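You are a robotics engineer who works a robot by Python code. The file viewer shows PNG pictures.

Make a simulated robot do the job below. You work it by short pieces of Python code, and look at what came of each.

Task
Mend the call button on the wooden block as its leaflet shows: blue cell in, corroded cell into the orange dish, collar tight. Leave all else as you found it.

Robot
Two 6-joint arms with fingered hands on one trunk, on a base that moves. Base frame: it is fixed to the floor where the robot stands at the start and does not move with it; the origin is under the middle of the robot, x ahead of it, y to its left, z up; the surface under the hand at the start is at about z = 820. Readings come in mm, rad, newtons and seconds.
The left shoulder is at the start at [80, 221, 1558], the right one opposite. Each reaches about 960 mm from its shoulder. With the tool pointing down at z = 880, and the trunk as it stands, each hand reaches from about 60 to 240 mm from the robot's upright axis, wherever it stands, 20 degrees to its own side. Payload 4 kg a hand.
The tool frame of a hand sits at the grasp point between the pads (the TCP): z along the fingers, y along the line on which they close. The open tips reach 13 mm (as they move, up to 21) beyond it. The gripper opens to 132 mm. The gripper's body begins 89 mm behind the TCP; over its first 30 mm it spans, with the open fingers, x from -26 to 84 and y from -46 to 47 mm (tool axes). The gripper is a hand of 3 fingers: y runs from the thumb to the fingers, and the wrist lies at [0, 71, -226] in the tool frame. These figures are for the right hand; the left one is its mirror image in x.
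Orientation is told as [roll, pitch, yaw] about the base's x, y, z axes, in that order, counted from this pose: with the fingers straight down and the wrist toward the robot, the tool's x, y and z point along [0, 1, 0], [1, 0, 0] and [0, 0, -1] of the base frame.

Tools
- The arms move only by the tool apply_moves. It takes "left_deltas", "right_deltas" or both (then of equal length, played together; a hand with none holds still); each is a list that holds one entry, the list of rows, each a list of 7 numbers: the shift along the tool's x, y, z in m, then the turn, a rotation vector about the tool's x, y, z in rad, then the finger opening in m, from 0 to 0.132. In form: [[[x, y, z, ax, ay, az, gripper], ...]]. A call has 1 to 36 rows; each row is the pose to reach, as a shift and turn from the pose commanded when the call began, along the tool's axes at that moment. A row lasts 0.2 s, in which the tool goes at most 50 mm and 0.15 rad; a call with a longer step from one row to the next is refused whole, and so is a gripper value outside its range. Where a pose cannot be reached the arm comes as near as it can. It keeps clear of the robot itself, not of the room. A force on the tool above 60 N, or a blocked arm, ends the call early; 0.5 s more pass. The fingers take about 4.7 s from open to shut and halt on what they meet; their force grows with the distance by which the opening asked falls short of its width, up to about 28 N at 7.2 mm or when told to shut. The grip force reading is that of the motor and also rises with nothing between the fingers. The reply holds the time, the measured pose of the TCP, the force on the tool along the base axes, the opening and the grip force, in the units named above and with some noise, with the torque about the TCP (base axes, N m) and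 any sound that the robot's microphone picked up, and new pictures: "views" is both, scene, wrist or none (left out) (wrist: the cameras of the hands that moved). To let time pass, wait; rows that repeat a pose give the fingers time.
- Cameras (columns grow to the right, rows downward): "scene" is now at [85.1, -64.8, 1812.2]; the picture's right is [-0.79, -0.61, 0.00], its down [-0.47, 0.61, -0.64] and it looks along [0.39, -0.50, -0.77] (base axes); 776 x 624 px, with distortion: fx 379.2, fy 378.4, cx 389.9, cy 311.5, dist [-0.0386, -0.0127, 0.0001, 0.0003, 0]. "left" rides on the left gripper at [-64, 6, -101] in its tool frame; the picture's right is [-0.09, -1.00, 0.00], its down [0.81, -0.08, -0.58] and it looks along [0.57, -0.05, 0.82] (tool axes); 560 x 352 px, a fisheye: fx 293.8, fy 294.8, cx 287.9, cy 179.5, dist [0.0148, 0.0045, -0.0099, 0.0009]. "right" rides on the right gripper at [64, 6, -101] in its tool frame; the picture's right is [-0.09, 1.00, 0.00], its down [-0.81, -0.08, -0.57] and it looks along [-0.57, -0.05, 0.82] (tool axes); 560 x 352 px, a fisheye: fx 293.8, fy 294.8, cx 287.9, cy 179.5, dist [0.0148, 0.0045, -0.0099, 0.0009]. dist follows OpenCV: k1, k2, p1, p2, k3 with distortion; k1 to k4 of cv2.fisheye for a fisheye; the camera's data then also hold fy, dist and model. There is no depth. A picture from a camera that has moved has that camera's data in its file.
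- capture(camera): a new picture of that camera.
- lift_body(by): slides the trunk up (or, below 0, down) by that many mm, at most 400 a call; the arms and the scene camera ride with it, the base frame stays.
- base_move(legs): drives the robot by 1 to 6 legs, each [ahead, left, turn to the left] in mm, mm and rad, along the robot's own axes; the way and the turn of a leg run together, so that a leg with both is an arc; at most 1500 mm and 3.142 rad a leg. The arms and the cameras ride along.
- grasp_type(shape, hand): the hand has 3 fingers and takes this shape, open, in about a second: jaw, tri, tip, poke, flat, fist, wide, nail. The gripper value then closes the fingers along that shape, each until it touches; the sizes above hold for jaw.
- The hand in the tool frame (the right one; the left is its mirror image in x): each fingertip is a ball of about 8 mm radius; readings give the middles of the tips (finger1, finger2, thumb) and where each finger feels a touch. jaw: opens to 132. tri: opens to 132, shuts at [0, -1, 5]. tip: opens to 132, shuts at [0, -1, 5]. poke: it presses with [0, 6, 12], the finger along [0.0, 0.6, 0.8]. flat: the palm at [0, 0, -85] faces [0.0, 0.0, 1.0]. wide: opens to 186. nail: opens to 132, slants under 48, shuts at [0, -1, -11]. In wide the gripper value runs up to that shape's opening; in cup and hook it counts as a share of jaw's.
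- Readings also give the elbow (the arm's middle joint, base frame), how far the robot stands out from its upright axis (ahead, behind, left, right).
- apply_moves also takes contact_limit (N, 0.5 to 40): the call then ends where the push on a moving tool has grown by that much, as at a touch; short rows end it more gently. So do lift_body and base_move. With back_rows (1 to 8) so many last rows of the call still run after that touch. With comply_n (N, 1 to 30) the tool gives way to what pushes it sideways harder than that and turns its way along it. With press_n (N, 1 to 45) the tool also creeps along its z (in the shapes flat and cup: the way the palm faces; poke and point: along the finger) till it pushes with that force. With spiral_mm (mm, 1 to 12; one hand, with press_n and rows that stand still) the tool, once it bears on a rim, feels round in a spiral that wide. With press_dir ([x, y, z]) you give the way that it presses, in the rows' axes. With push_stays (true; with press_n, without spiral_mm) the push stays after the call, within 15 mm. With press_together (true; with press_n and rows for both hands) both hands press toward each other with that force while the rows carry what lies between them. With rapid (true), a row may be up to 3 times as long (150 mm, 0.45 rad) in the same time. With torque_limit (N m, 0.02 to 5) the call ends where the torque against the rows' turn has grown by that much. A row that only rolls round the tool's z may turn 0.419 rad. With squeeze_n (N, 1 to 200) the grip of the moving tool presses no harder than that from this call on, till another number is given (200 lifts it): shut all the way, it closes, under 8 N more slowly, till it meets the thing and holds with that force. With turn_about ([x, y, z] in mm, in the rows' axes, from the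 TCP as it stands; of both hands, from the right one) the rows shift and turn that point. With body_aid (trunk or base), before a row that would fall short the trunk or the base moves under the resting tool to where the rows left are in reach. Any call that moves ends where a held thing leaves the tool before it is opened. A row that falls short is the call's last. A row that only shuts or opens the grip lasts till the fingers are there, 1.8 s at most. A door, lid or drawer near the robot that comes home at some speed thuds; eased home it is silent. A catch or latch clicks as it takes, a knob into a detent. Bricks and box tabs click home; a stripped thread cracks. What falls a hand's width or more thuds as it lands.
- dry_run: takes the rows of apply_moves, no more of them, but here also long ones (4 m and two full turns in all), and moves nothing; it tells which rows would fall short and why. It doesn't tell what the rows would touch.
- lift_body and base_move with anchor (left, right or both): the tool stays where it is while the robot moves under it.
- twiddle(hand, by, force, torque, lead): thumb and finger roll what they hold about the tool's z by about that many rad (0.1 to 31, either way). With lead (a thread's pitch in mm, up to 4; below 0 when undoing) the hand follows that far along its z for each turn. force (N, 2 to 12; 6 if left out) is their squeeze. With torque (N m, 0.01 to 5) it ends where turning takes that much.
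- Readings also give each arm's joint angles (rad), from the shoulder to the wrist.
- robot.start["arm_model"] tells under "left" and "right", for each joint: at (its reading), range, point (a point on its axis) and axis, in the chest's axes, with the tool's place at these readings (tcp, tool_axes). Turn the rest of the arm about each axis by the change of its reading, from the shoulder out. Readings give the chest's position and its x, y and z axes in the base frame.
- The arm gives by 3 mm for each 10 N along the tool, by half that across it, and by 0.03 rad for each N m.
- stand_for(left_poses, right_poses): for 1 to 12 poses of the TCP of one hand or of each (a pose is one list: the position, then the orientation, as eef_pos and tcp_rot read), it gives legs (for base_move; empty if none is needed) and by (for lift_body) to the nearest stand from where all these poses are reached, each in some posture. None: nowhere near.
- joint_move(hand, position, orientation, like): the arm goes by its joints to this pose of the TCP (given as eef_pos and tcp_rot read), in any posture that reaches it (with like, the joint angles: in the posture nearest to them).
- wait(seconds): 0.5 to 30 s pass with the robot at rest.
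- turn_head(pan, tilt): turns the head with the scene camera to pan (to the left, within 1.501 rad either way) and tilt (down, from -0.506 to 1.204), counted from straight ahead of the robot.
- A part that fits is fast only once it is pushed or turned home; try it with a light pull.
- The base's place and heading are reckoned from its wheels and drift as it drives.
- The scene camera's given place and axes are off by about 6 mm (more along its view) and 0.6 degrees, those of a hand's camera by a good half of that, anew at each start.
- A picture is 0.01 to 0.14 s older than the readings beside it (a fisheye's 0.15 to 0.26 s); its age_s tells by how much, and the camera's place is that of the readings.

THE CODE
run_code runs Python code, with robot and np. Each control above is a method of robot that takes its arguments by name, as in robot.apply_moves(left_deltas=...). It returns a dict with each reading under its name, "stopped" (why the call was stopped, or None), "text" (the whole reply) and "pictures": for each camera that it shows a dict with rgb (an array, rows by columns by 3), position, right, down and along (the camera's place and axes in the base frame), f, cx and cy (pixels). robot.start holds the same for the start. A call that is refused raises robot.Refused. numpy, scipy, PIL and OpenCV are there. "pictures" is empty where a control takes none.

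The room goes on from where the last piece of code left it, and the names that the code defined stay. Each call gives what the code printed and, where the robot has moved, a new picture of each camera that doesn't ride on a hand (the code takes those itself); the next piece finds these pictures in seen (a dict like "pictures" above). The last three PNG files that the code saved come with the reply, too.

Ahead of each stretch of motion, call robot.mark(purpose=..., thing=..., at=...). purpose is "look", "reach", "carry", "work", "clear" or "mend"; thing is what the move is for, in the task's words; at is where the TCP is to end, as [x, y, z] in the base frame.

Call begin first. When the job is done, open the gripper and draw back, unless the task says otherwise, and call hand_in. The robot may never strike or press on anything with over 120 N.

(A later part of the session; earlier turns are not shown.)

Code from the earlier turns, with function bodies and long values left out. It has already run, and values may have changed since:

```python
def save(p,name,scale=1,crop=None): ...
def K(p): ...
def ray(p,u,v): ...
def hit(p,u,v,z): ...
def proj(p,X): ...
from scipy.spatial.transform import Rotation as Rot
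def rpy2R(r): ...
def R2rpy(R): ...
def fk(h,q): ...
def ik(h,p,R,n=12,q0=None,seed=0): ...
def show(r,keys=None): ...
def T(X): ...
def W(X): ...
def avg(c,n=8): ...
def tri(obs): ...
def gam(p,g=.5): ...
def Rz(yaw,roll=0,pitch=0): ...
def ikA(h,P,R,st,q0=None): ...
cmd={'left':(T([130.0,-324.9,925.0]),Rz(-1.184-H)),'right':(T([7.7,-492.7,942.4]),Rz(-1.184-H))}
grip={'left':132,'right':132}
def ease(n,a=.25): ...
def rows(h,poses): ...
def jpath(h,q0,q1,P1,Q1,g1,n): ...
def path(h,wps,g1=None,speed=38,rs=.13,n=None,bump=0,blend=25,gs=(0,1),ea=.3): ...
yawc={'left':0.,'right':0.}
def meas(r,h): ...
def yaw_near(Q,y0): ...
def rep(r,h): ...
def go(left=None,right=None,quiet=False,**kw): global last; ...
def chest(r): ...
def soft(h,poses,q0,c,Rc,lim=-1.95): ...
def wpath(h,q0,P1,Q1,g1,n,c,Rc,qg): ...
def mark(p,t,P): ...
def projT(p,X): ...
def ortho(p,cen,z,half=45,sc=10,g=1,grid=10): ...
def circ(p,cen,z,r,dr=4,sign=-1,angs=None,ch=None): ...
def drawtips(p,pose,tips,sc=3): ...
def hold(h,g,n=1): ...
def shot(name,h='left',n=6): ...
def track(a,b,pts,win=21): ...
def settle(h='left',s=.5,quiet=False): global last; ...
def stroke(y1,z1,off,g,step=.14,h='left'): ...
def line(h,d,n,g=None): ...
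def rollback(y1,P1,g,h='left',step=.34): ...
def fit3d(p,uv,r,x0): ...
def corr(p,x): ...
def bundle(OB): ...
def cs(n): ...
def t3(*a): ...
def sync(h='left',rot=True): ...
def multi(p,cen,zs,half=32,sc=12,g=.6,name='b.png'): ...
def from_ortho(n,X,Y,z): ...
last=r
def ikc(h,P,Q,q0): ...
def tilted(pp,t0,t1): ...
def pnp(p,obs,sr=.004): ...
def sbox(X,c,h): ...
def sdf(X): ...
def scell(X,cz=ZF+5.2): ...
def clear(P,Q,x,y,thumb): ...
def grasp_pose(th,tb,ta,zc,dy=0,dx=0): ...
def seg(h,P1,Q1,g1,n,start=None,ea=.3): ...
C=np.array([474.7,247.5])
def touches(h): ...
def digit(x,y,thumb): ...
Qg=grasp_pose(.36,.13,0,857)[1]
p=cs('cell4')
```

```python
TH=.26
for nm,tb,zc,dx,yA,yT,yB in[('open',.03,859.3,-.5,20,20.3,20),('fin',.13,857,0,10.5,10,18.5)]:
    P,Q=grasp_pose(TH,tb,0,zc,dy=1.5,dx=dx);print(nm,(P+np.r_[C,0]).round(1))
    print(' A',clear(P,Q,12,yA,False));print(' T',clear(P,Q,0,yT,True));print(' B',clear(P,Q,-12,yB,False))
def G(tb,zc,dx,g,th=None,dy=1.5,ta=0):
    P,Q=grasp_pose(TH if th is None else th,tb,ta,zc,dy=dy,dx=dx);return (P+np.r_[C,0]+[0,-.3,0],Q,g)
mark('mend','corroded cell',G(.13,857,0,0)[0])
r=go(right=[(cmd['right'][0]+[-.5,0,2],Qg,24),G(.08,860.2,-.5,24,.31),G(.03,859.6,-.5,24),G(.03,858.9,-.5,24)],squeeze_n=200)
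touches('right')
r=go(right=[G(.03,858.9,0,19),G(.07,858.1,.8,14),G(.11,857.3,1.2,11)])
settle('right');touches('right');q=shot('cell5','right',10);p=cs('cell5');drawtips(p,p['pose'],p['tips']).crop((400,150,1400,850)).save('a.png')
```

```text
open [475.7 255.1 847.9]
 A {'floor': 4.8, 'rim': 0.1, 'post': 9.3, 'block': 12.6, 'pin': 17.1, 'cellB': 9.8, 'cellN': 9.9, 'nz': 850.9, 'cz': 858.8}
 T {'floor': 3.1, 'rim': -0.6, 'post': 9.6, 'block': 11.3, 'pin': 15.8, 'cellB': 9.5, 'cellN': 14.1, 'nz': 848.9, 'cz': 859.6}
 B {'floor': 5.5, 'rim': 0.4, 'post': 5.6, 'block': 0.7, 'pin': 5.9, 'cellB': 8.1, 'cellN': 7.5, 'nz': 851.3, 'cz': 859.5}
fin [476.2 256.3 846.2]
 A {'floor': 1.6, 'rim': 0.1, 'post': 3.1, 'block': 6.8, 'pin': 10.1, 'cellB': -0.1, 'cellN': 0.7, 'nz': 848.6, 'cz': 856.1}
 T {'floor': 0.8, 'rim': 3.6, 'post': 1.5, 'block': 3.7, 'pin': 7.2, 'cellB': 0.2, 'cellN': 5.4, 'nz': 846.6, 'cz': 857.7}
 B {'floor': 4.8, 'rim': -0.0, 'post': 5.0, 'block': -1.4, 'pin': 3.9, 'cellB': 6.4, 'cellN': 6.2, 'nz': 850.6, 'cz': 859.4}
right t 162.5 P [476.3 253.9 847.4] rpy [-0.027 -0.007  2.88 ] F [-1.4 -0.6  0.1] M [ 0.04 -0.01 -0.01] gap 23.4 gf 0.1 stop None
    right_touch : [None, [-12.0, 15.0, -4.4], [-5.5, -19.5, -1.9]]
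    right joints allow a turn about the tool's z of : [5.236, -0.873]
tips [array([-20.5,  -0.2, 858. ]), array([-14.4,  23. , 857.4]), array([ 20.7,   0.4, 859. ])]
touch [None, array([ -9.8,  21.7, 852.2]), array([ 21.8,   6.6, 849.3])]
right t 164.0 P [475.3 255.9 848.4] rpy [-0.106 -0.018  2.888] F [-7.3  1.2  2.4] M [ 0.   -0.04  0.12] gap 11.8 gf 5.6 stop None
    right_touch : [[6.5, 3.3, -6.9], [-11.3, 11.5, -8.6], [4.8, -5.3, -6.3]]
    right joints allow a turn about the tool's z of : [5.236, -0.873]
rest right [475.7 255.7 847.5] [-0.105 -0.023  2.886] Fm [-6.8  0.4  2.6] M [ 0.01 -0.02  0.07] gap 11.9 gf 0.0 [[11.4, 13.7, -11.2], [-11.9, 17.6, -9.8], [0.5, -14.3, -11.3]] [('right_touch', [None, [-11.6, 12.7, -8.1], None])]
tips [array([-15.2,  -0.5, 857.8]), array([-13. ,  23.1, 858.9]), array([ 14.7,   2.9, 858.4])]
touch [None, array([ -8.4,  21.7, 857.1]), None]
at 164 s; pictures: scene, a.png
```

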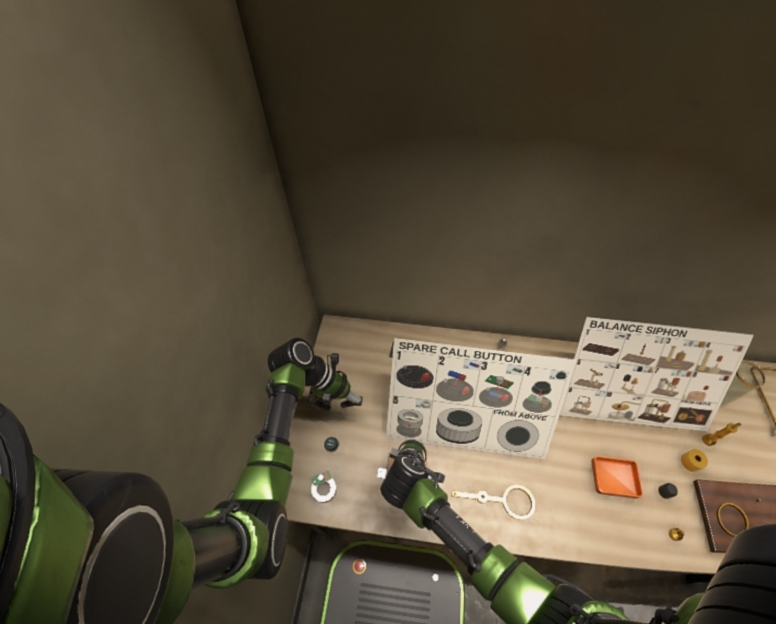

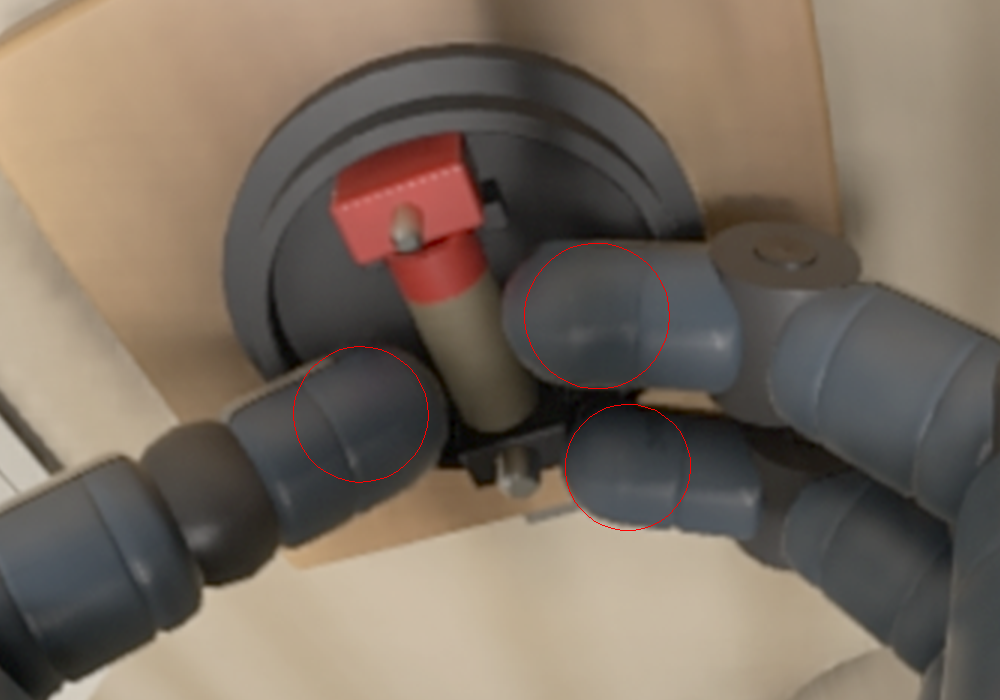

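```python
r=go(right=[G(.14,856.6,1.3,11),G(.17,855.8,1.3,11)])
settle('right');touches('right');q=shot('cell6','right',10);p=cs('cell6');drawtips(p,p['pose'],p['tips']).crop((400,150,1400,850)).save('a.png')
```

```text
right t 165.8 P [472.8 257.6 846.8] rpy [-0.13  -0.032  2.891] F [-8.3  0.5  1.7] M [-0.02 -0.09  0.12] gap 10.2 gf 0.1 stop stopped in row 1 (right hand): the held thing left the tool; the commanded pose is now the measured one
    right_touch : [[13.2, 19.6, -5.6], [-11.9, 8.9, -8.0], None]
    right joints allow a turn about the tool's z of : [5.236, -0.698]
    stopped in row 1 (right hand) : the held thing left the tool; the commanded pose is now the measured one
rest right [472.5 257.5 846.8] [-0.13  -0.032  2.891] Fm [-8.1  0.8  2.1] M [ 0.05 -0.04  0.11] gap 10.1 gf 0.1 [[11.4, 13.7, -11.2], [-12.0, 14.2, -9.7], [0.5, -14.3, -11.3]] [('right_touch', [[13.9, 20.1, -5.0], [-12.9, 9.1, -7.5], None])]
tips [array([-18.3,   0.9, 856.9]), array([-12.9,  23.7, 858.4]), array([ 11.5,   4.4, 857.5])]
touch [array([-25.1,   0.9, 850.6]), array([ -7.8,  23.6, 856.2]), None]
at 166 s; pictures: scene, a.png
```

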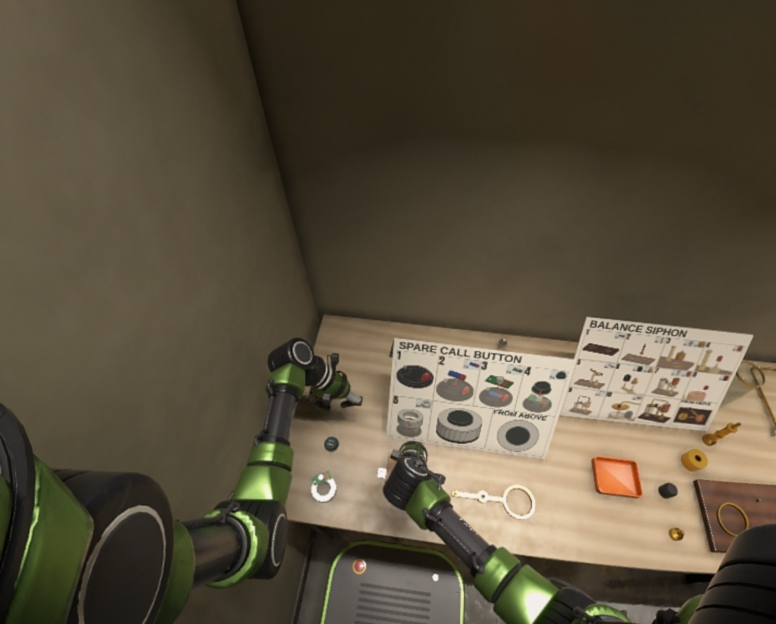

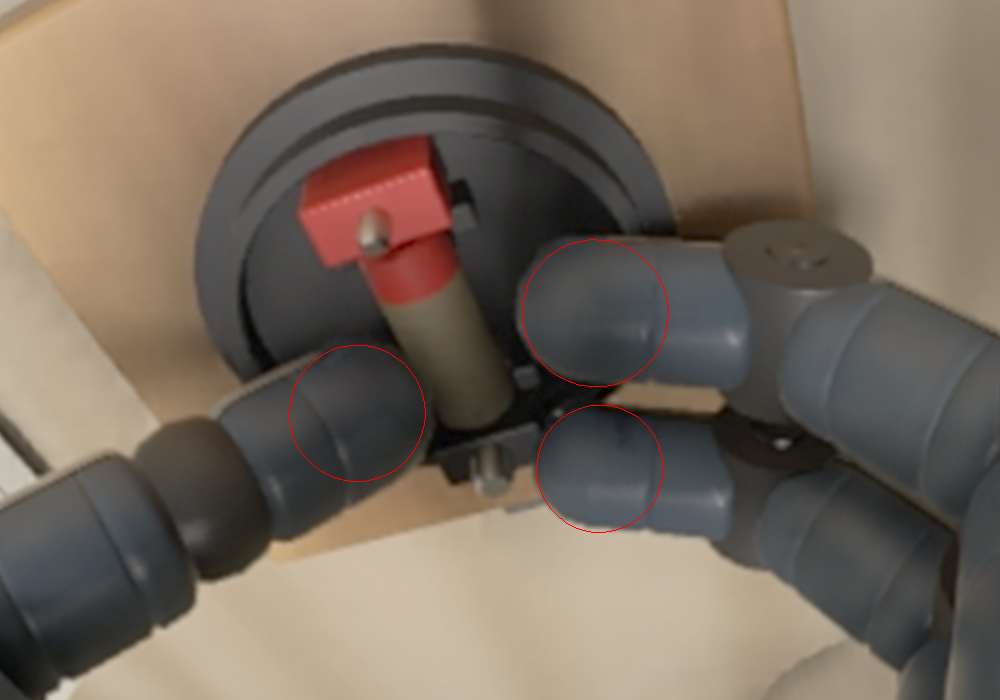

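```python
grip['right']=11
Pm,Qm=meas(last,'right');Pt,Qt,_=G(.16,856.3,0,0);print(Pt)
cmd['right']=(Pm,Qm)
d=Pt-Pm+[.7,0,0]
r=go(right=[(Pm+d*[.5,.5,0],Qt,11),(Pm+d*[1,1,.5],Qt,11),(Pm+d,Qt,11)])
settle('right');touches('right');q=shot('cell7','right',10);p=cs('cell7');drawtips(p,p['pose'],p['tips']).crop((400,150,1400,850)).save('a.png')
```

```text
[476.242 256.272 845.772]
right t 167.0 P [476.7 257.  847.9] rpy [-0.158 -0.044  2.887] F [-12.7   2.2   3.3] M [ 0.03 -0.08  0.15] gap 11.5 gf 0.0 stop None
    right_touch : [None, [-11.8, 12.4, -7.4], None]
    right joints allow a turn about the tool's z of : [5.236, -0.698]
rest right [476.5 257.1 847.4] [-0.156 -0.043  2.891] Fm [-13.3   1.8   4.1] M [ 0.04 -0.08  0.19] gap 11.4 gf 0.1 [[11.9, 13.8, -11.2], [-12.1, 15.8, -10.3], [0.5, -14.3, -11.3]] [('right_touch', [[13.1, 22.2, -4.2], [-11.5, 10.4, -7.0], None])]
tips [array([-14.5,  -0.1, 857.2]), array([-10.4,  23.5, 860.1]), array([ 15.5,   3.8, 857.9])]
touch [array([-23. ,   2. , 850.5]), array([ -5.4,  22.1, 856.5]), None]
at 168 s; pictures: scene, a.png
```

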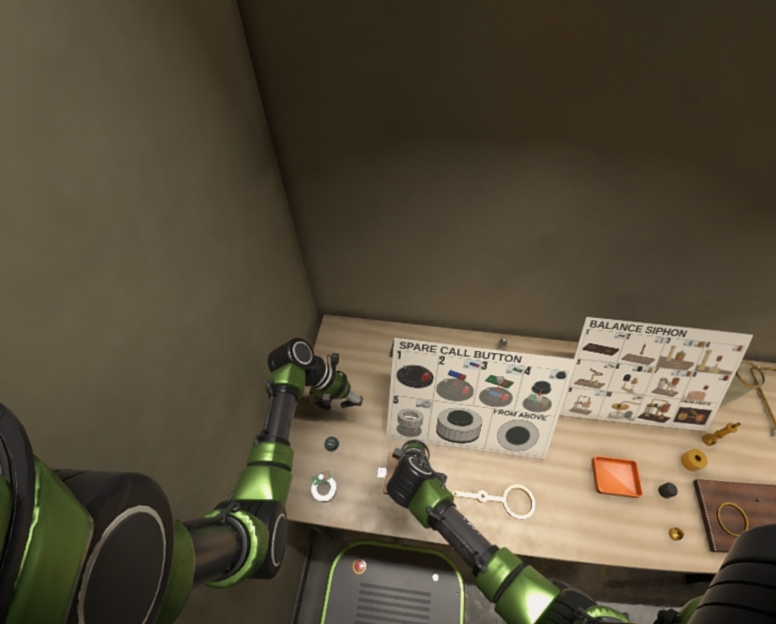

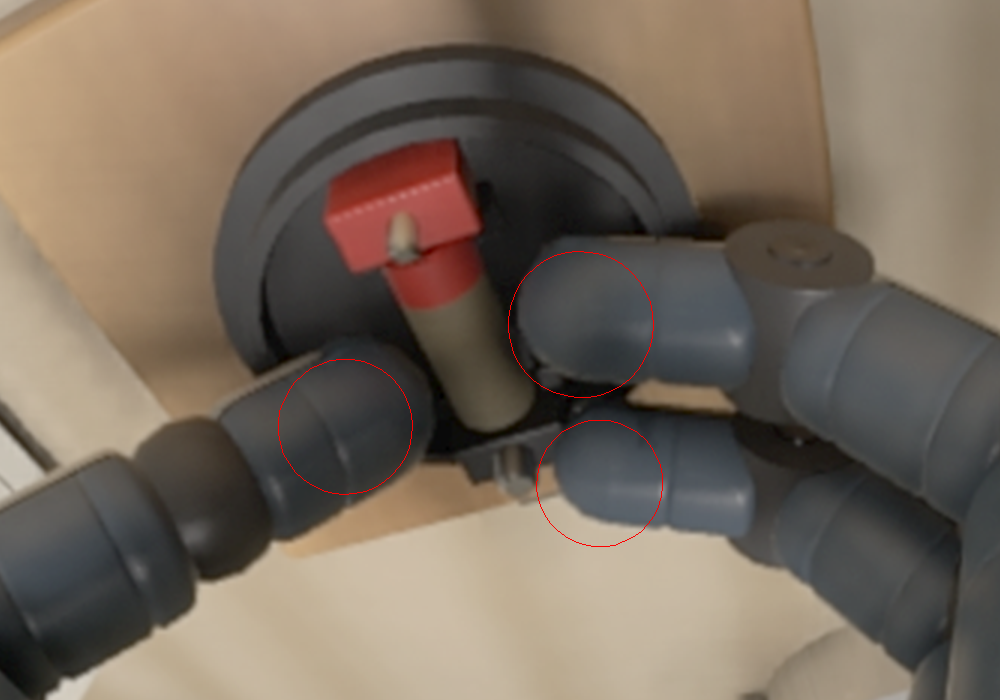

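```python
mark('reach','corroded cell',Pt)
P,Q=cmd['right']
r=go(right=[(P+[0,-.3,-.4],Q,8),(P+[0,-.5,-.9],Q,4.5),(P+[0,-.5,-.9],Q,3)])
settle('right');touches('right');q=shot('cell8','right',10);p=cs('cell8');drawtips(p,p['pose'],p['tips']).crop((400,150,1400,850)).save('a.png')
```

```text
right t 168.6 P [477.2 256.1 845.3] rpy [-0.156 -0.043  2.893] F [-11.3   2.8   4.5] M [ 0.02 -0.06  0.24] gap 10.2 gf 27.8 stop None
    right_touch : [[6.7, 6.2, -5.2], [-11.8, 13.4, -6.9], [4.5, -3.0, -6.9]]
    right joints allow a turn about the tool's z of : [5.236, -0.698]
rest right [477.1 256.2 845.3] [-0.156 -0.043  2.893] Fm [-11.    2.7   4.1] M [ 0.01 -0.09  0.27] gap 10.1 gf 27.1 [[11.7, 12.1, -10.6], [-11.8, 18.4, -9.1], [0.4, -7.4, -16.4]] [('right_touch', [[6.9, 6.1, -5.4], [-11.7, 13.4, -6.6], [5.3, -2.6, -6.7]])]
tips [array([-12.2,  -1.3, 854.5]), array([-12.5,  23. , 856.9]), array([  9.5,   3.8, 861.1])]
touch [array([ -5.2,   2.7, 849.8]), array([ -7.7,  22.1, 854.2]), array([  3.6,   1.9, 851. ])]
at 169 s; pictures: scene, a.png
```

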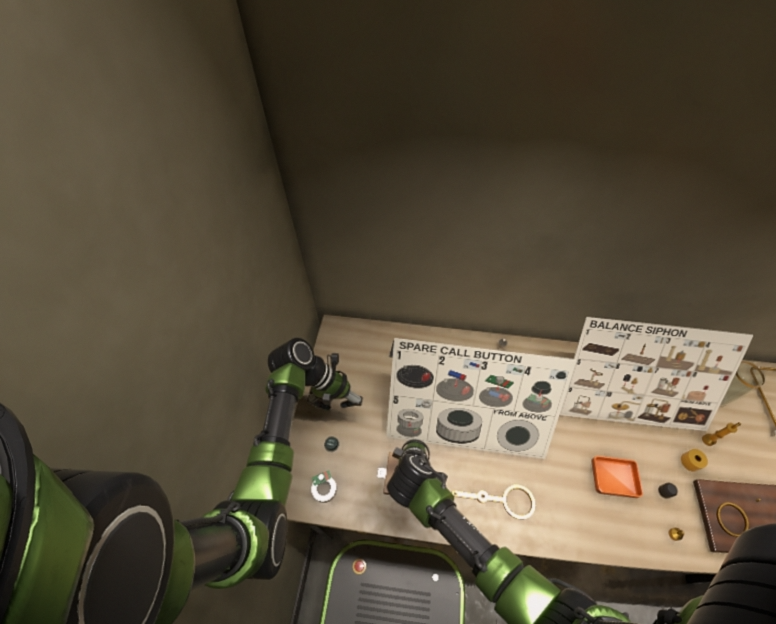

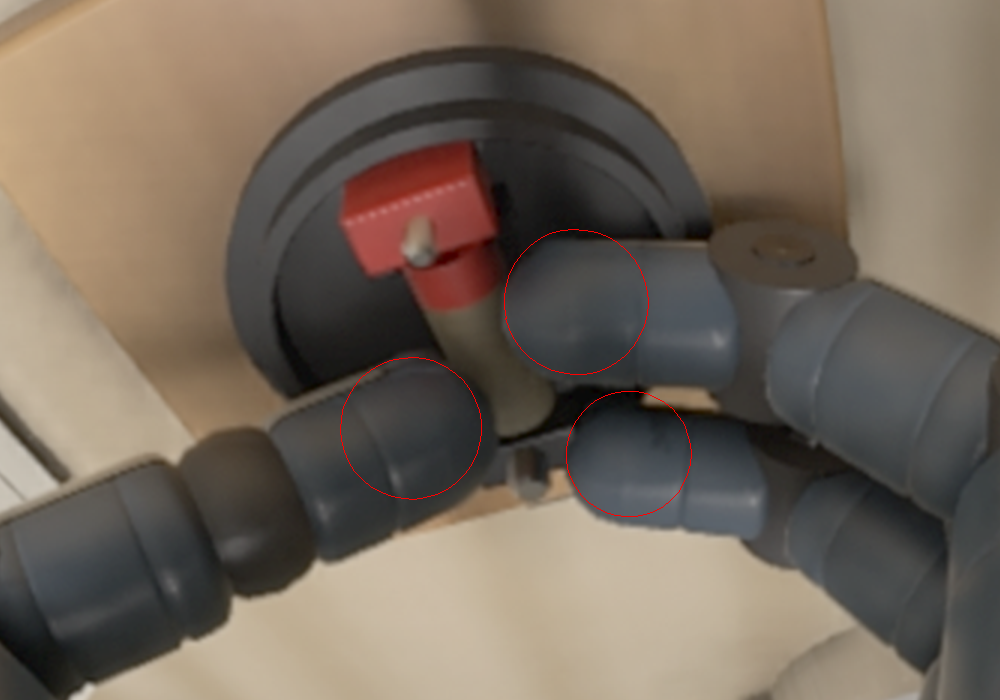

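```python
P,Q=cmd['right']
mark('carry','corroded cell',P+[-3,0,26])
r=go(right=[(P+[dx,0,dz],Q,3) for dx,dz in[(0,1.5),(0,3.5),(0,6),(-1,9),(-2.5,12),(-3,15),(-3,19),(-3,23),(-3,26)]])
settle('right');touches('right');q=shot('cell9','right',10);p=cs('cell9');drawtips(p,p['pose'],p['tips']).crop((400,100,1400,850)).save('a.png')
```

```text
right t 171.4 P [477.5 254.8 871.1] rpy [-0.156 -0.045  2.885] F [-0.4  0.4  0. ] M [-0.01  0.    0.  ] gap 2.3 gf 0.0 stop stopped in row 9 (right hand): the held thing left the tool; the commanded pose is now the measured one
    right joints allow a turn about the tool's z of : [5.236, -0.698]
    stopped in row 9 (right hand) : the held thing left the tool; the commanded pose is now the measured one
rest right [477.3 254.5 871.1] [-0.156 -0.045  2.883] Fm [-0.2  0.3  0. ] M [-0.02 -0.02  0.04] gap 2.9 gf 0.0 [[11.6, 10.2, -10.7], [-11.8, 9.9, -11.0], [-0.2, -11.5, -12.5]] []
tips [array([-10.3,  -3.2, 880.3]), array([ -3.9,  19. , 884.2]), array([ 13.7,   2.2, 882.9])]
touch []
at 172 s; pictures: scene, a.png
```

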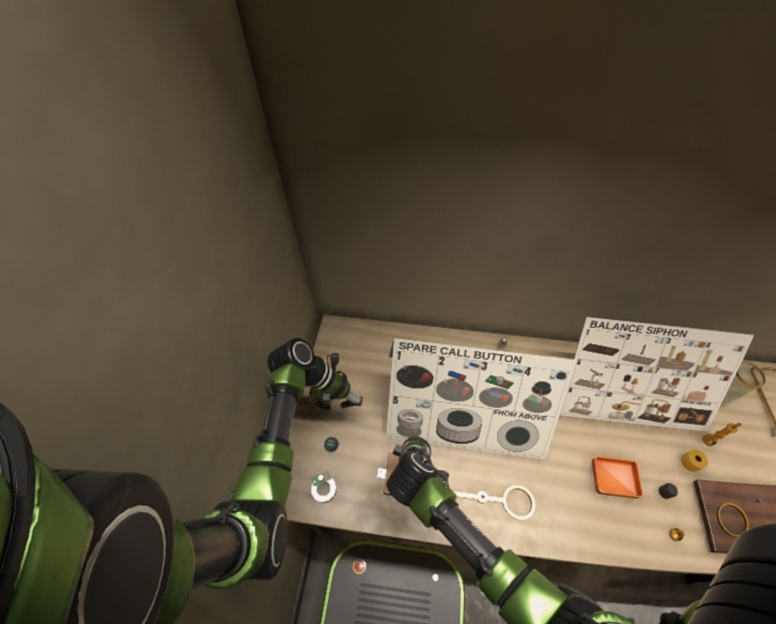

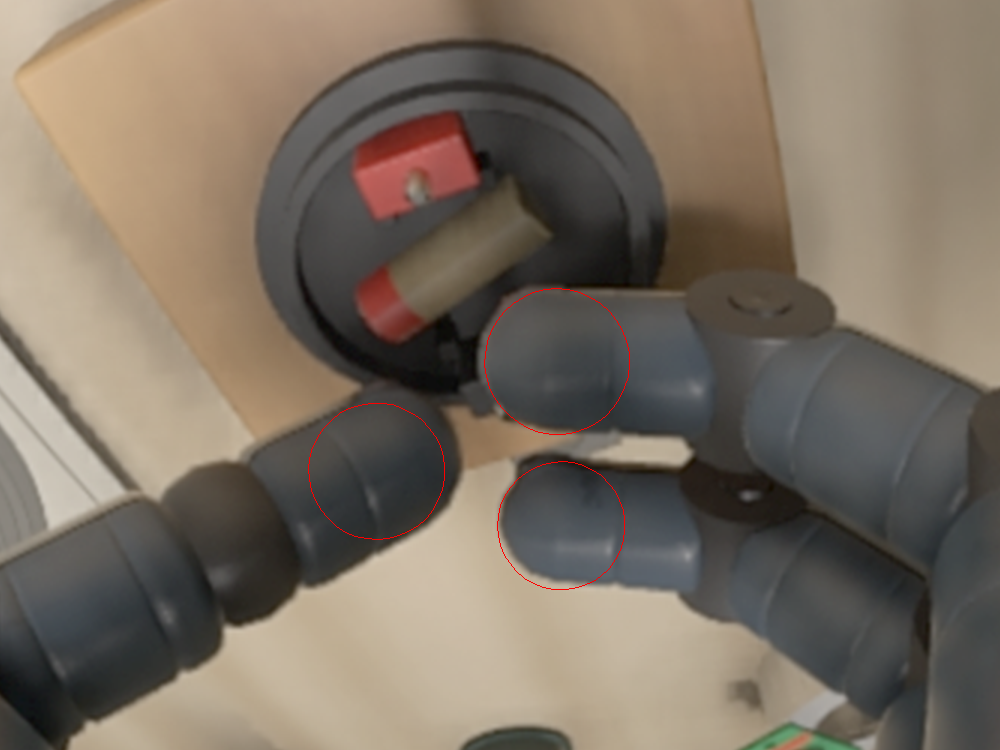

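```python
print(circ(p,C,845.5,30,dr=2,sign=1,angs=np.r_[np.linspace(-3.1,0,30)])[:3])
multi(p,C,(851,),half=30,sc=16,g=.45,name='a.png')
print(last['text'][:200]);print([ (k,v) for k,v in r.items() if 'sound' in k or 'heard' in k])
```

```text
(array([474.36, 245.58]), np.float64(29.6), 0.14)
t: 171.9
left_eef_pos: [636.6, -388.8, 918.9]
left_tcp_rot: [-0.002, 0.0, 0.387]
left_wrist_force: [-0.2, 0.0, 0.6]
left_mean force: [-0.24, -0.21, 0.23]
left_ft_torque: [0.0, -0.03, 0.0]
left_finger_
[]
at 172 s; pictures: a.png
```

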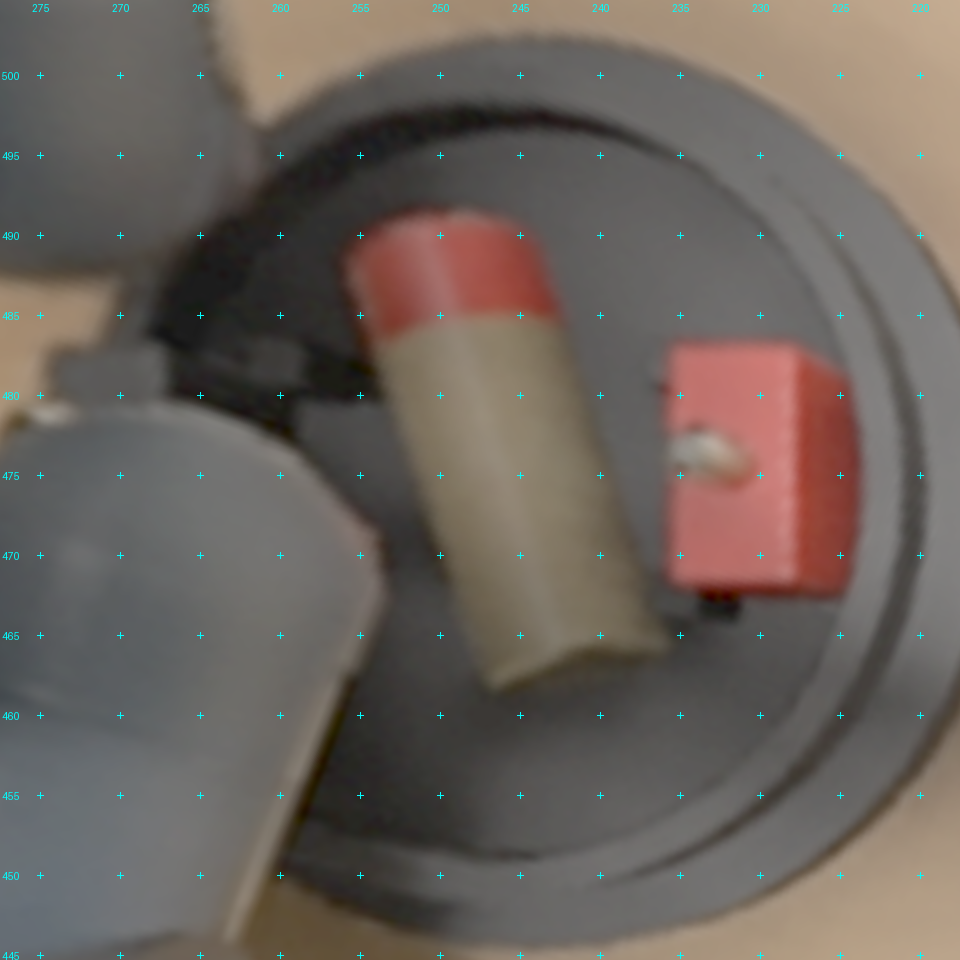

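```python
cc=np.array([476.35,245.8]);ang=.327;dv=np.array([np.cos(ang),np.sin(ang),0]);nv=np.array([-np.sin(ang),np.cos(ang),0])
def E(zt,g,s=-5.3,th=.157,lat=0):
    Q=Rot.from_rotvec(nv*.06).as_matrix()@Rz(np.pi+ang-th)
    return (np.r_[cc,zt+.9]+s*dv+lat*nv-Q@np.array([6,0,-11.5]),Q,g)
for zt,g in[(862.5,38),(862.3,32),(860.5,32),(858.7,29),(857.4,26)]:
    P,Q,_=E(zt,g);P=P-np.r_[C,0];print(zt,g)
    for nm,x,t in(('A',12,0),('T',0,1),('B',-12,0)): print('  ',nm,{k:v for k,v in clear(P,Q,x,g/2+8.2,t).items() if k in('floor','rim','post','block','cz')})
cmd['right']=meas(last,'right');grip['right']=3;yawc['right']=2.884
mark('mend','corroded cell',E(857.4,0)[0])
pp=seg('right',*E(872,38),7,ea=0)+[E(868,38),E(865,38),E(863.3,38)]
print(robot.dry_run(right_deltas=rows('right',pp))['text'])
r=go(right=pp)
settle('right');touches('right');q=shot('cell10','right',10);p=cs('cell10');drawtips(p,p['pose'],p['tips']).crop((400,100,1400,850)).save('a.png')
multi(p,C,(851,),half=30,sc=16,g=.45,name='b.png');print(E(863.3,0)[0])
```

```text
862.5 38
   A {'floor': 10.5, 'rim': 5.4, 'post': 16.9, 'block': 15.3, 'cz': 864.7}
   T {'floor': 5.7, 'rim': 0.5, 'post': 10.5, 'block': 10.1, 'cz': 862.1}
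   B {'floor': 10.3, 'rim': 5.9, 'post': 20.6, 'block': 19.7, 'cz': 864.4}
862.3 32
   A {'floor': 10.1, 'rim': 4.9, 'post': 13.9, 'block': 12.4, 'cz': 864.3}
   T {'floor': 5.7, 'rim': 1.8, 'post': 8.4, 'block': 7.9, 'cz': 862.1}
   B {'floor': 9.9, 'rim': 4.8, 'post': 17.8, 'block': 16.7, 'cz': 864.1}
860.5 32
   A {'floor': 8.3, 'rim': 3.1, 'post': 13.4, 'block': 11.9, 'cz': 862.5}
   T {'floor': 3.9, 'rim': 0.6, 'post': 7.3, 'block': 7.5, 'cz': 860.3}
   B {'floor': 8.1, 'rim': 3.0, 'post': 17.0, 'block': 16.3, 'cz': 862.3}
858.7 29
   A {'floor': 6.5, 'rim': 1.3, 'post': 11.3, 'block': 10.2, 'cz': 860.6}
   T {'floor': 2.2, 'rim': 0.4, 'post': 5.2, 'block': 6.4, 'cz': 858.6}
   B {'floor': 6.2, 'rim': 1.1, 'post': 14.8, 'block': 14.6, 'cz': 860.4}
857.4 26
   A {'floor': 5.1, 'rim': -0.0, 'post': 9.3, 'block': 8.7, 'cz': 859.2}
   T {'floor': 1.0, 'rim': 0.3, 'post': 3.5, 'block': 5.5, 'cz': 857.4}
   B {'floor': 4.8, 'rim': -0.3, 'post': 13.0, 'block': 13.1, 'cz': 859.0}
every row is in reach
right fingertips at the last pose, as now bent (base frame): [[393.0, -339.0, 864.0], [414.0, -326.0, 864.0], [415.0, -350.0, 864.0]]
right t 174.3 P [470.  250.4 852.9] rpy [ 0.012 -0.062 -2.971] F [ 0.5 -0.2  1.5] M [ 0.01 -0.02 -0.02] gap 37.8 gf 0.1 stop None
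    right_touch : [None, None, [-4.7, -27.8, -0.9]]
    right joints allow a turn about the tool's z of : [5.585, -0.349]
rest right [470.  250.5 852.9] [ 0.012 -0.062 -2.971] Fm [ 0.4 -0.1  1.1] M [ 0.01 -0.02 -0.02] gap 37.9 gf 0.1 [[12.2, 26.7, -11.4], [-12.1, 26.7, -10.1], [0.5, -27.7, -11.7]] [('right_touch', [None, None, [-3.6, -27.6, -0.9]])]
tips [array([-28.2, -13.3, 866.1]), array([-32.4,  10.6, 864.5]), array([ 23.3,   7.5, 862.9])]
touch [None, None, array([ 21.9,  11.2, 852. ])]
[469.661 249.789 852.664]
at 175 s; pictures: scene, a.png, b.png
```

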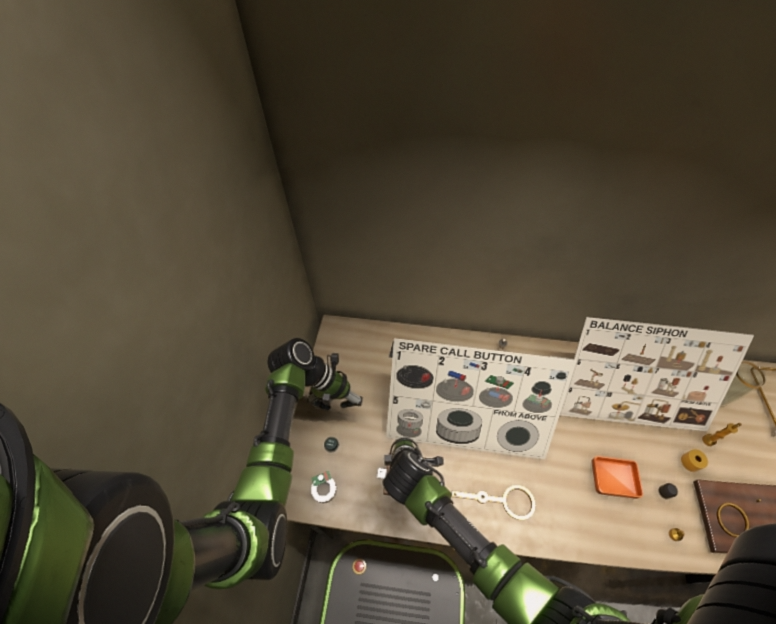

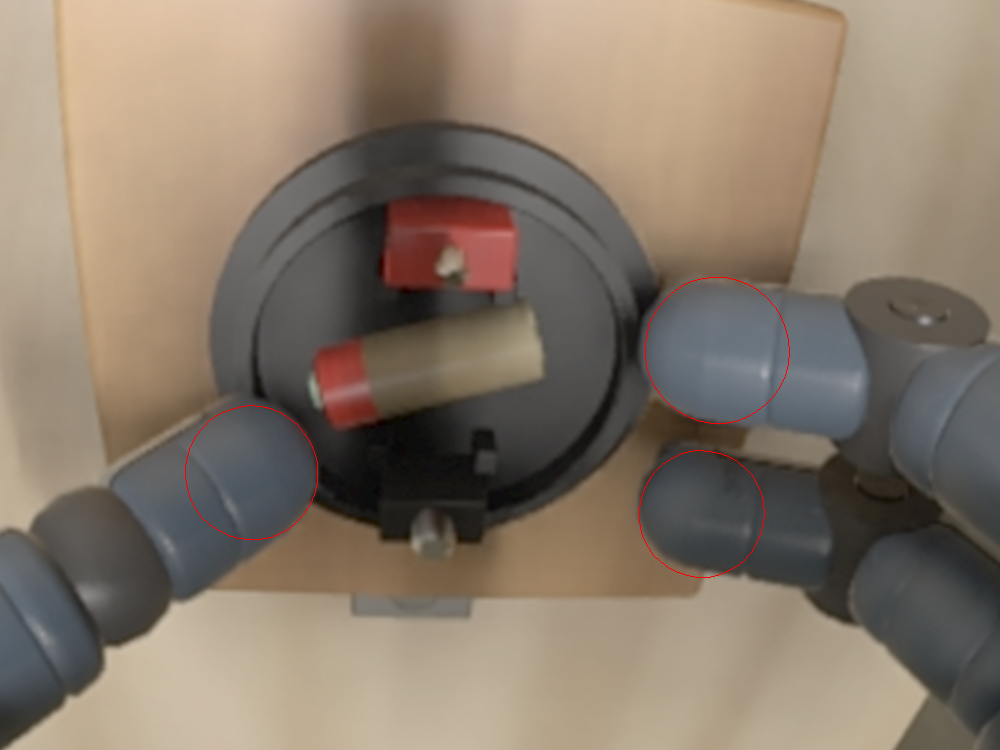

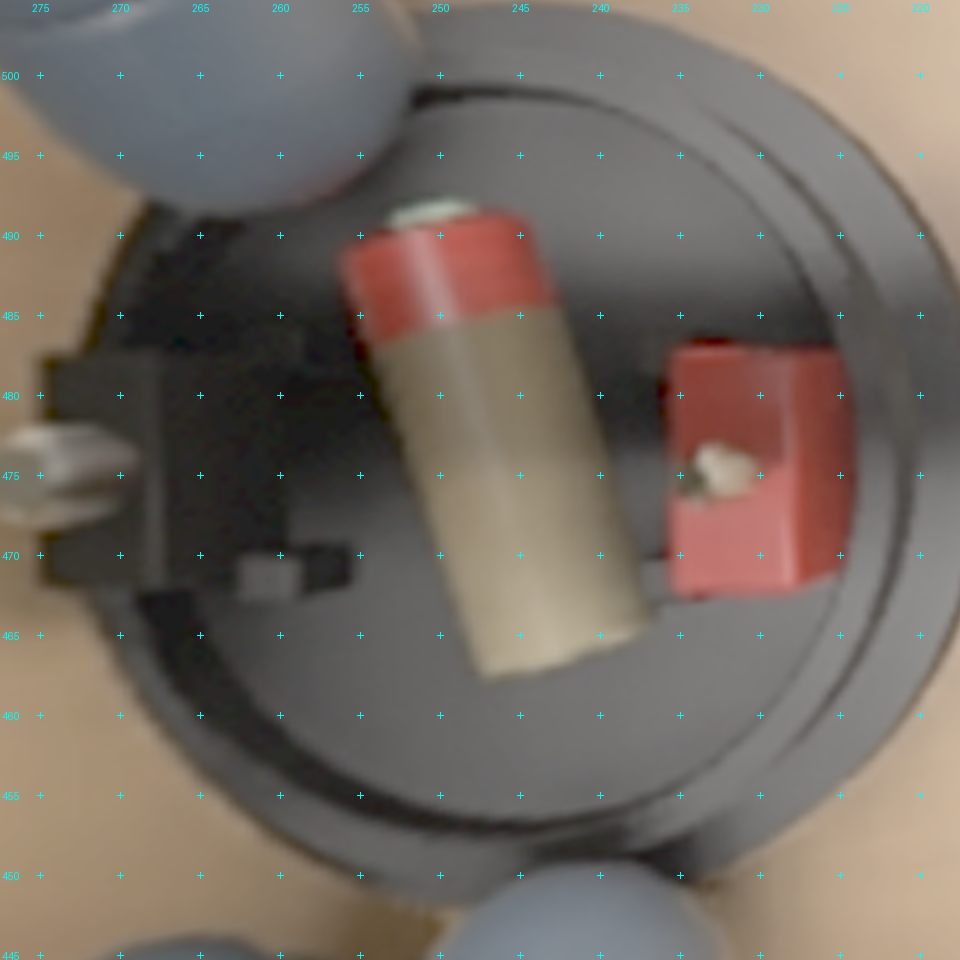

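```python
r=go(right=[E(863.6,35),E(863.2,32),E(862,32),E(861,29),E(859.8,29),E(858.9,26),E(858.0,26)],squeeze_n=5)
settle('right');touches('right');q=shot('cell11','right',10);p=cs('cell11');drawtips(p,p['pose'],p['tips']).crop((400,100,1400,850)).save('a.png')
multi(p,C,(851,),half=30,sc=16,g=.45,name='b.png');print(E(858,0)[0])
```

```text
right t 177.0 P [469.4 249.5 847.1] rpy [ 0.012 -0.062 -2.971] F [-0.4  0.9 -0.6] M [-0.01  0.   -0.02] gap 26.6 gf 0.0 stop None
    right joints allow a turn about the tool's z of : [5.585, -0.349]
rest right [469.3 249.4 847.2] [ 0.012 -0.062 -2.971] Fm [ 0.3 -0.3  0.3] M [-0.01  0.01  0.01] gap 26.4 gf 0.1 [[12.6, 20.7, -10.4], [-11.2, 21.4, -11.2], [-0.8, -22.2, -11.3]] []
tips [array([-23. , -13.8, 859. ]), array([-27.7,   9.5, 859.6]), array([ 17. ,   6.7, 857.1])]
touch []
[469.661 249.789 847.364]
at 178 s; pictures: scene, a.png, b.png
```

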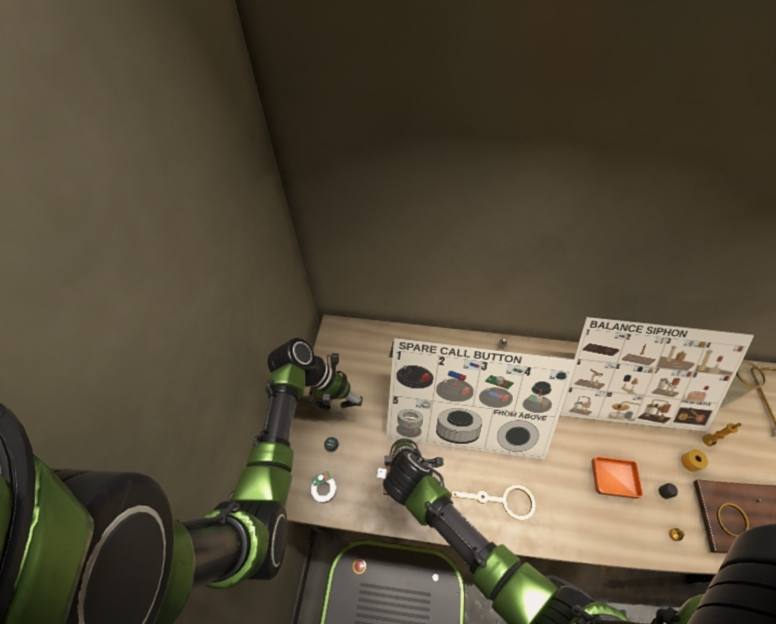

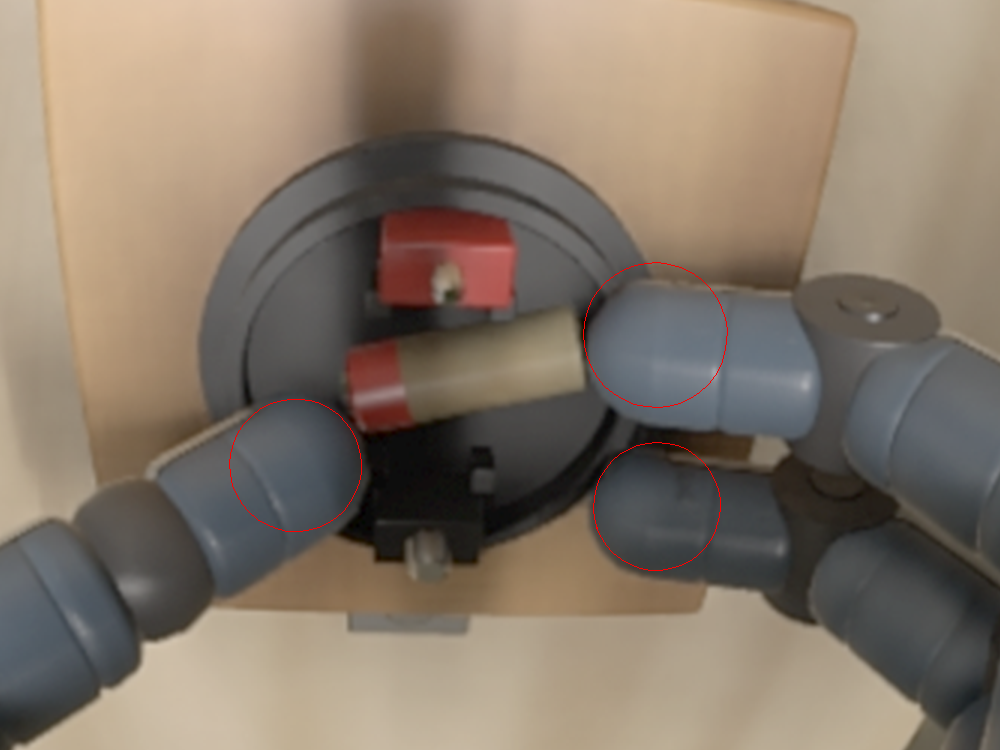

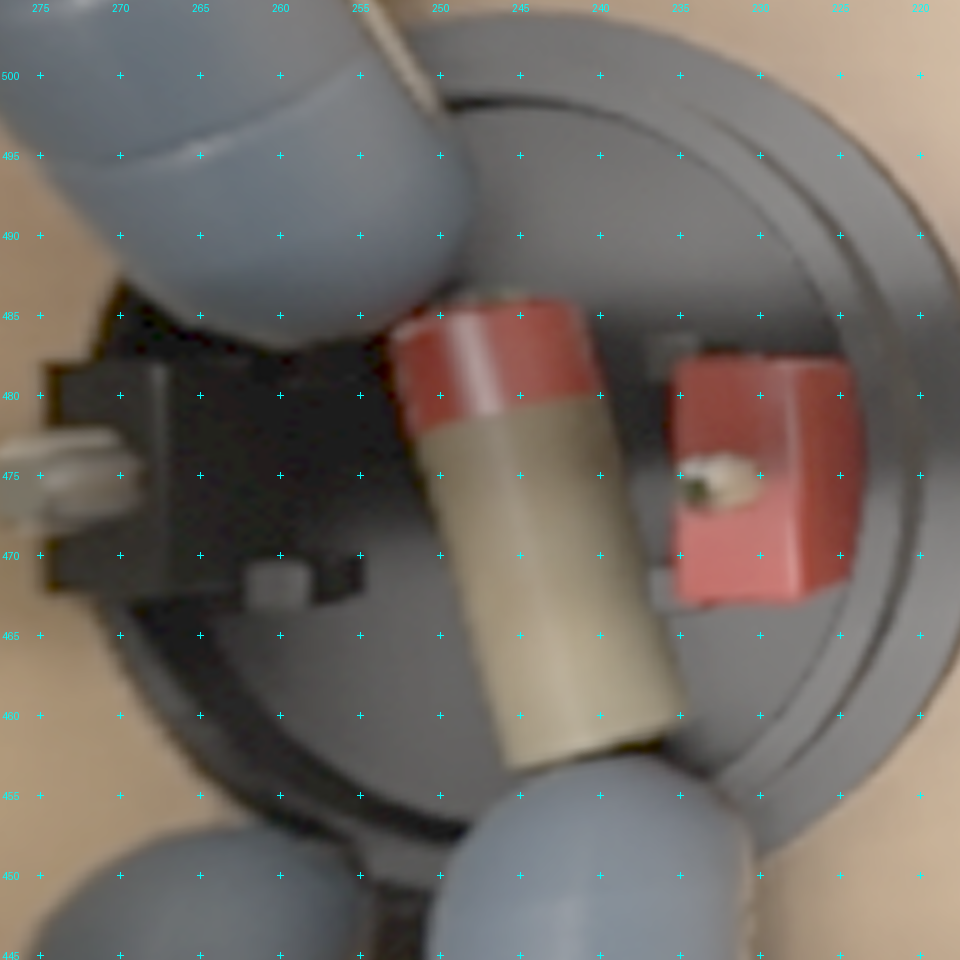

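```python
cc=np.array([471.7,244.1]);ang=.254;dv=np.array([np.cos(ang),np.sin(ang),0]);nv=np.array([-np.sin(ang),np.cos(ang),0])
r=go(right=[E(857.7,26,s=.2,th=.21)],quiet=True)
r=go(right=[E(857.7,19,s=.2,th=.21)],squeeze_n=6)
settle('right');touches('right');q=shot('cell12','right',10);p=cs('cell12');drawtips(p,p['pose'],p['tips']).crop((400,100,1400,850)).save('a.png')
multi(p,C,(851,),half=30,sc=16,g=.45,name='b.png')
```

```text
right t 179.3 P [470.6 251.2 846.8] rpy [ 0.012 -0.052 -3.099] F [ 0.1 -0.7  1.2] M [0.02 0.   0.  ] gap 22.0 gf 3.6 stop None
    left_mean force : [0.05, -0.17, 0.19]
    right_mean force : [0.05, 0.05, 0.38]
    right_touch : [[8.3, 13.7, -4.9], None, [2.5, -12.8, -7.5]]
    right joints allow a turn about the tool's z of : [5.411, -0.524]
rest right [470.6 251.1 847.1] [ 0.012 -0.052 -3.099] Fm [0.1 0.3 1.5] M [-0.01  0.02  0.02] gap 21.5 gf 3.2 [[11.7, 19.1, -11.0], [-11.9, 18.4, -12.1], [-0.2, -18.5, -12.7]] [('right_touch', [[8.8, 14.1, -4.7], None, [2.3, -13.6, -8.0]])]
tips [array([-22.1,  -8.7, 859.2]), array([-22.3,  14.9, 860. ]), array([ 15. ,   4.8, 858.8])]
touch [array([-17.5,  -5.7, 852.6]), None, array([ 10. ,   2. , 854.4])]
at 180 s; pictures: scene, a.png, b.png
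```

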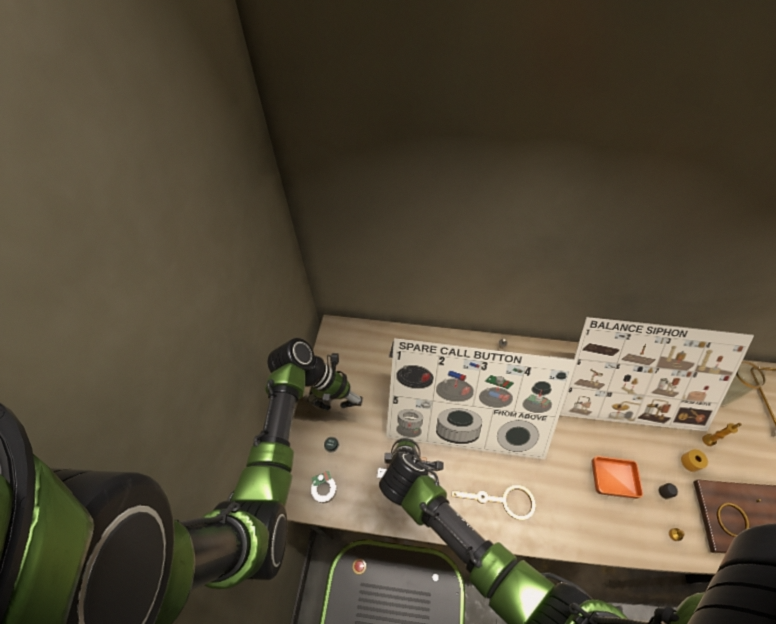

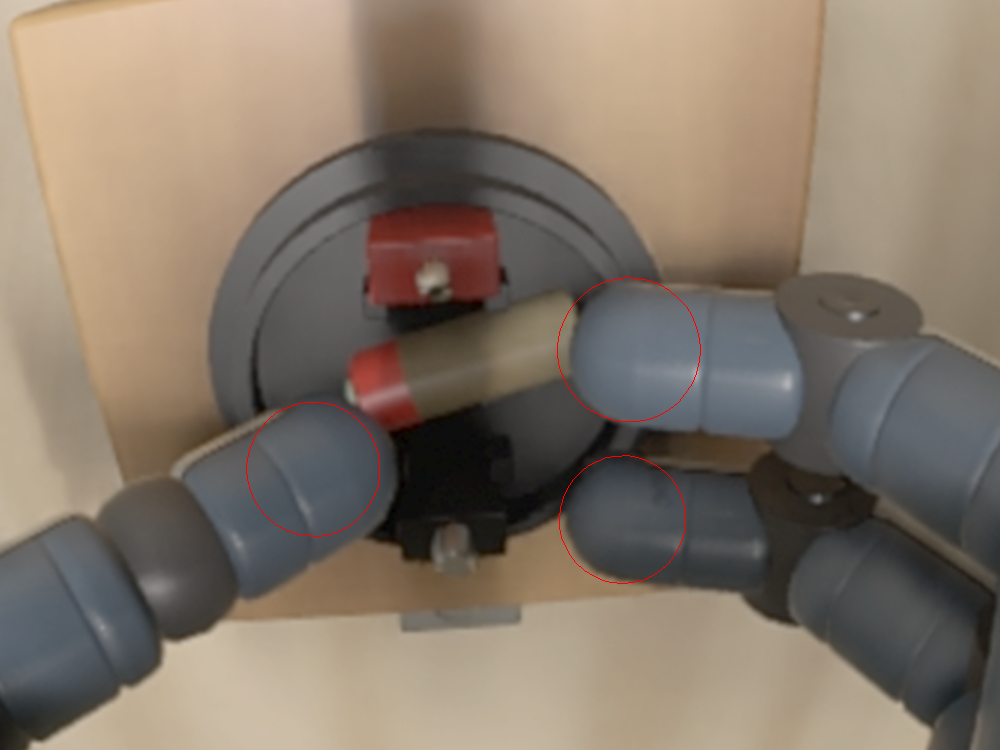

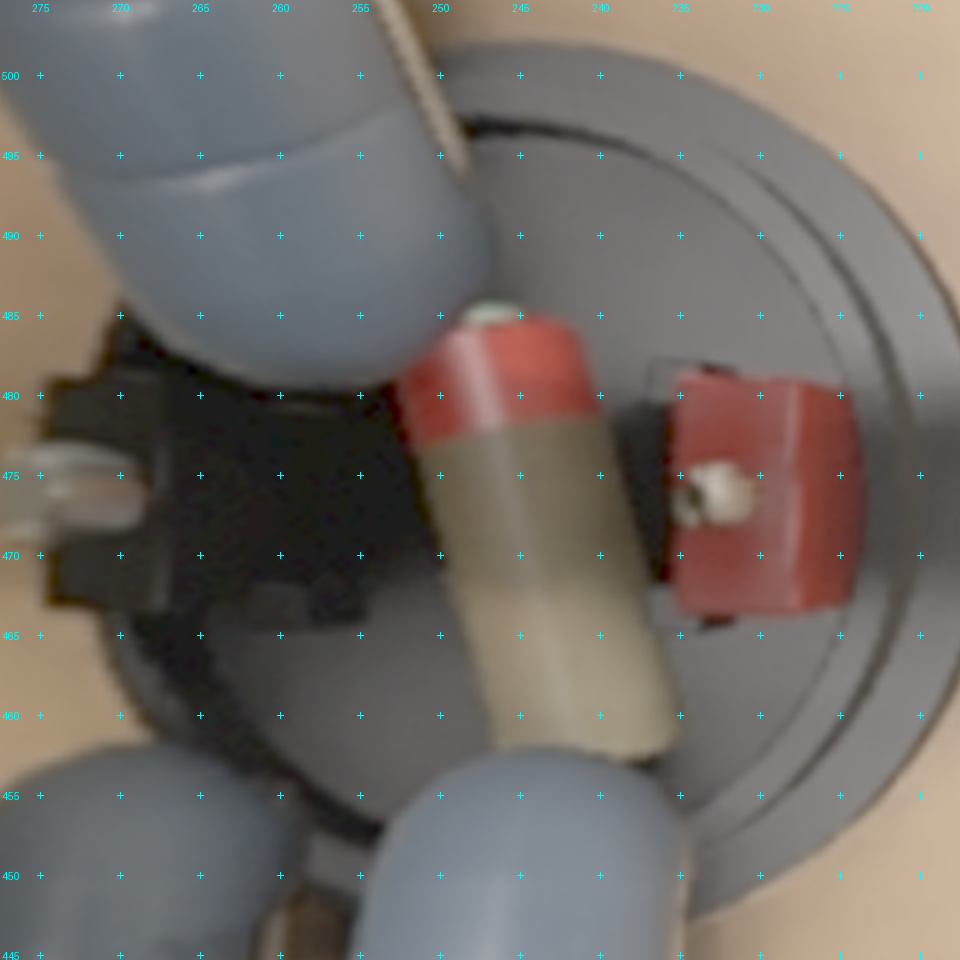

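```python
r=go(right=[E(857.0,13,s=.2,th=.21)],squeeze_n=14)
settle('right');touches('right');q=shot('cell13','right',10);p=cs('cell13');drawtips(p,p['pose'],p['tips']).crop((400,100,1400,850)).save('a.png')
multi(p,C,(851,),half=30,sc=16,g=.45,name='b.png')
```

```text
right t 180.5 P [470.7 251.1 846.9] rpy [ 0.012 -0.052 -3.099] F [-0.5  0.5  2.9] M [-0.04  0.03  0.02] gap 20.5 gf 5.7 stop None
    right_touch : [[8.3, 14.3, -4.9], None, [3.2, -13.4, -8.0]]
    right joints allow a turn about the tool's z of : [5.411, -0.524]
rest right [470.7 251.1 846.9] [ 0.012 -0.052 -3.099] Fm [-1.   1.2  3.6] M [-0.02  0.01  0.  ] gap 20.2 gf 5.2 [[11.7, 19.1, -11.0], [-11.2, 17.5, -12.2], [0.2, -17.7, -13.1]] [('right_touch', [[8.0, 14.2, -4.6], None, [3.4, -13.3, -7.8]])]
tips [array([-22. ,  -8.7, 859. ]), array([-21.3,  14.2, 859.9]), array([ 14.3,   4.3, 859.1])]
touch [array([-17.6,  -4.9, 852.3]), None, array([  9.8,   0.9, 854. ])]
at 181 s; pictures: scene, a.png, b.png
```

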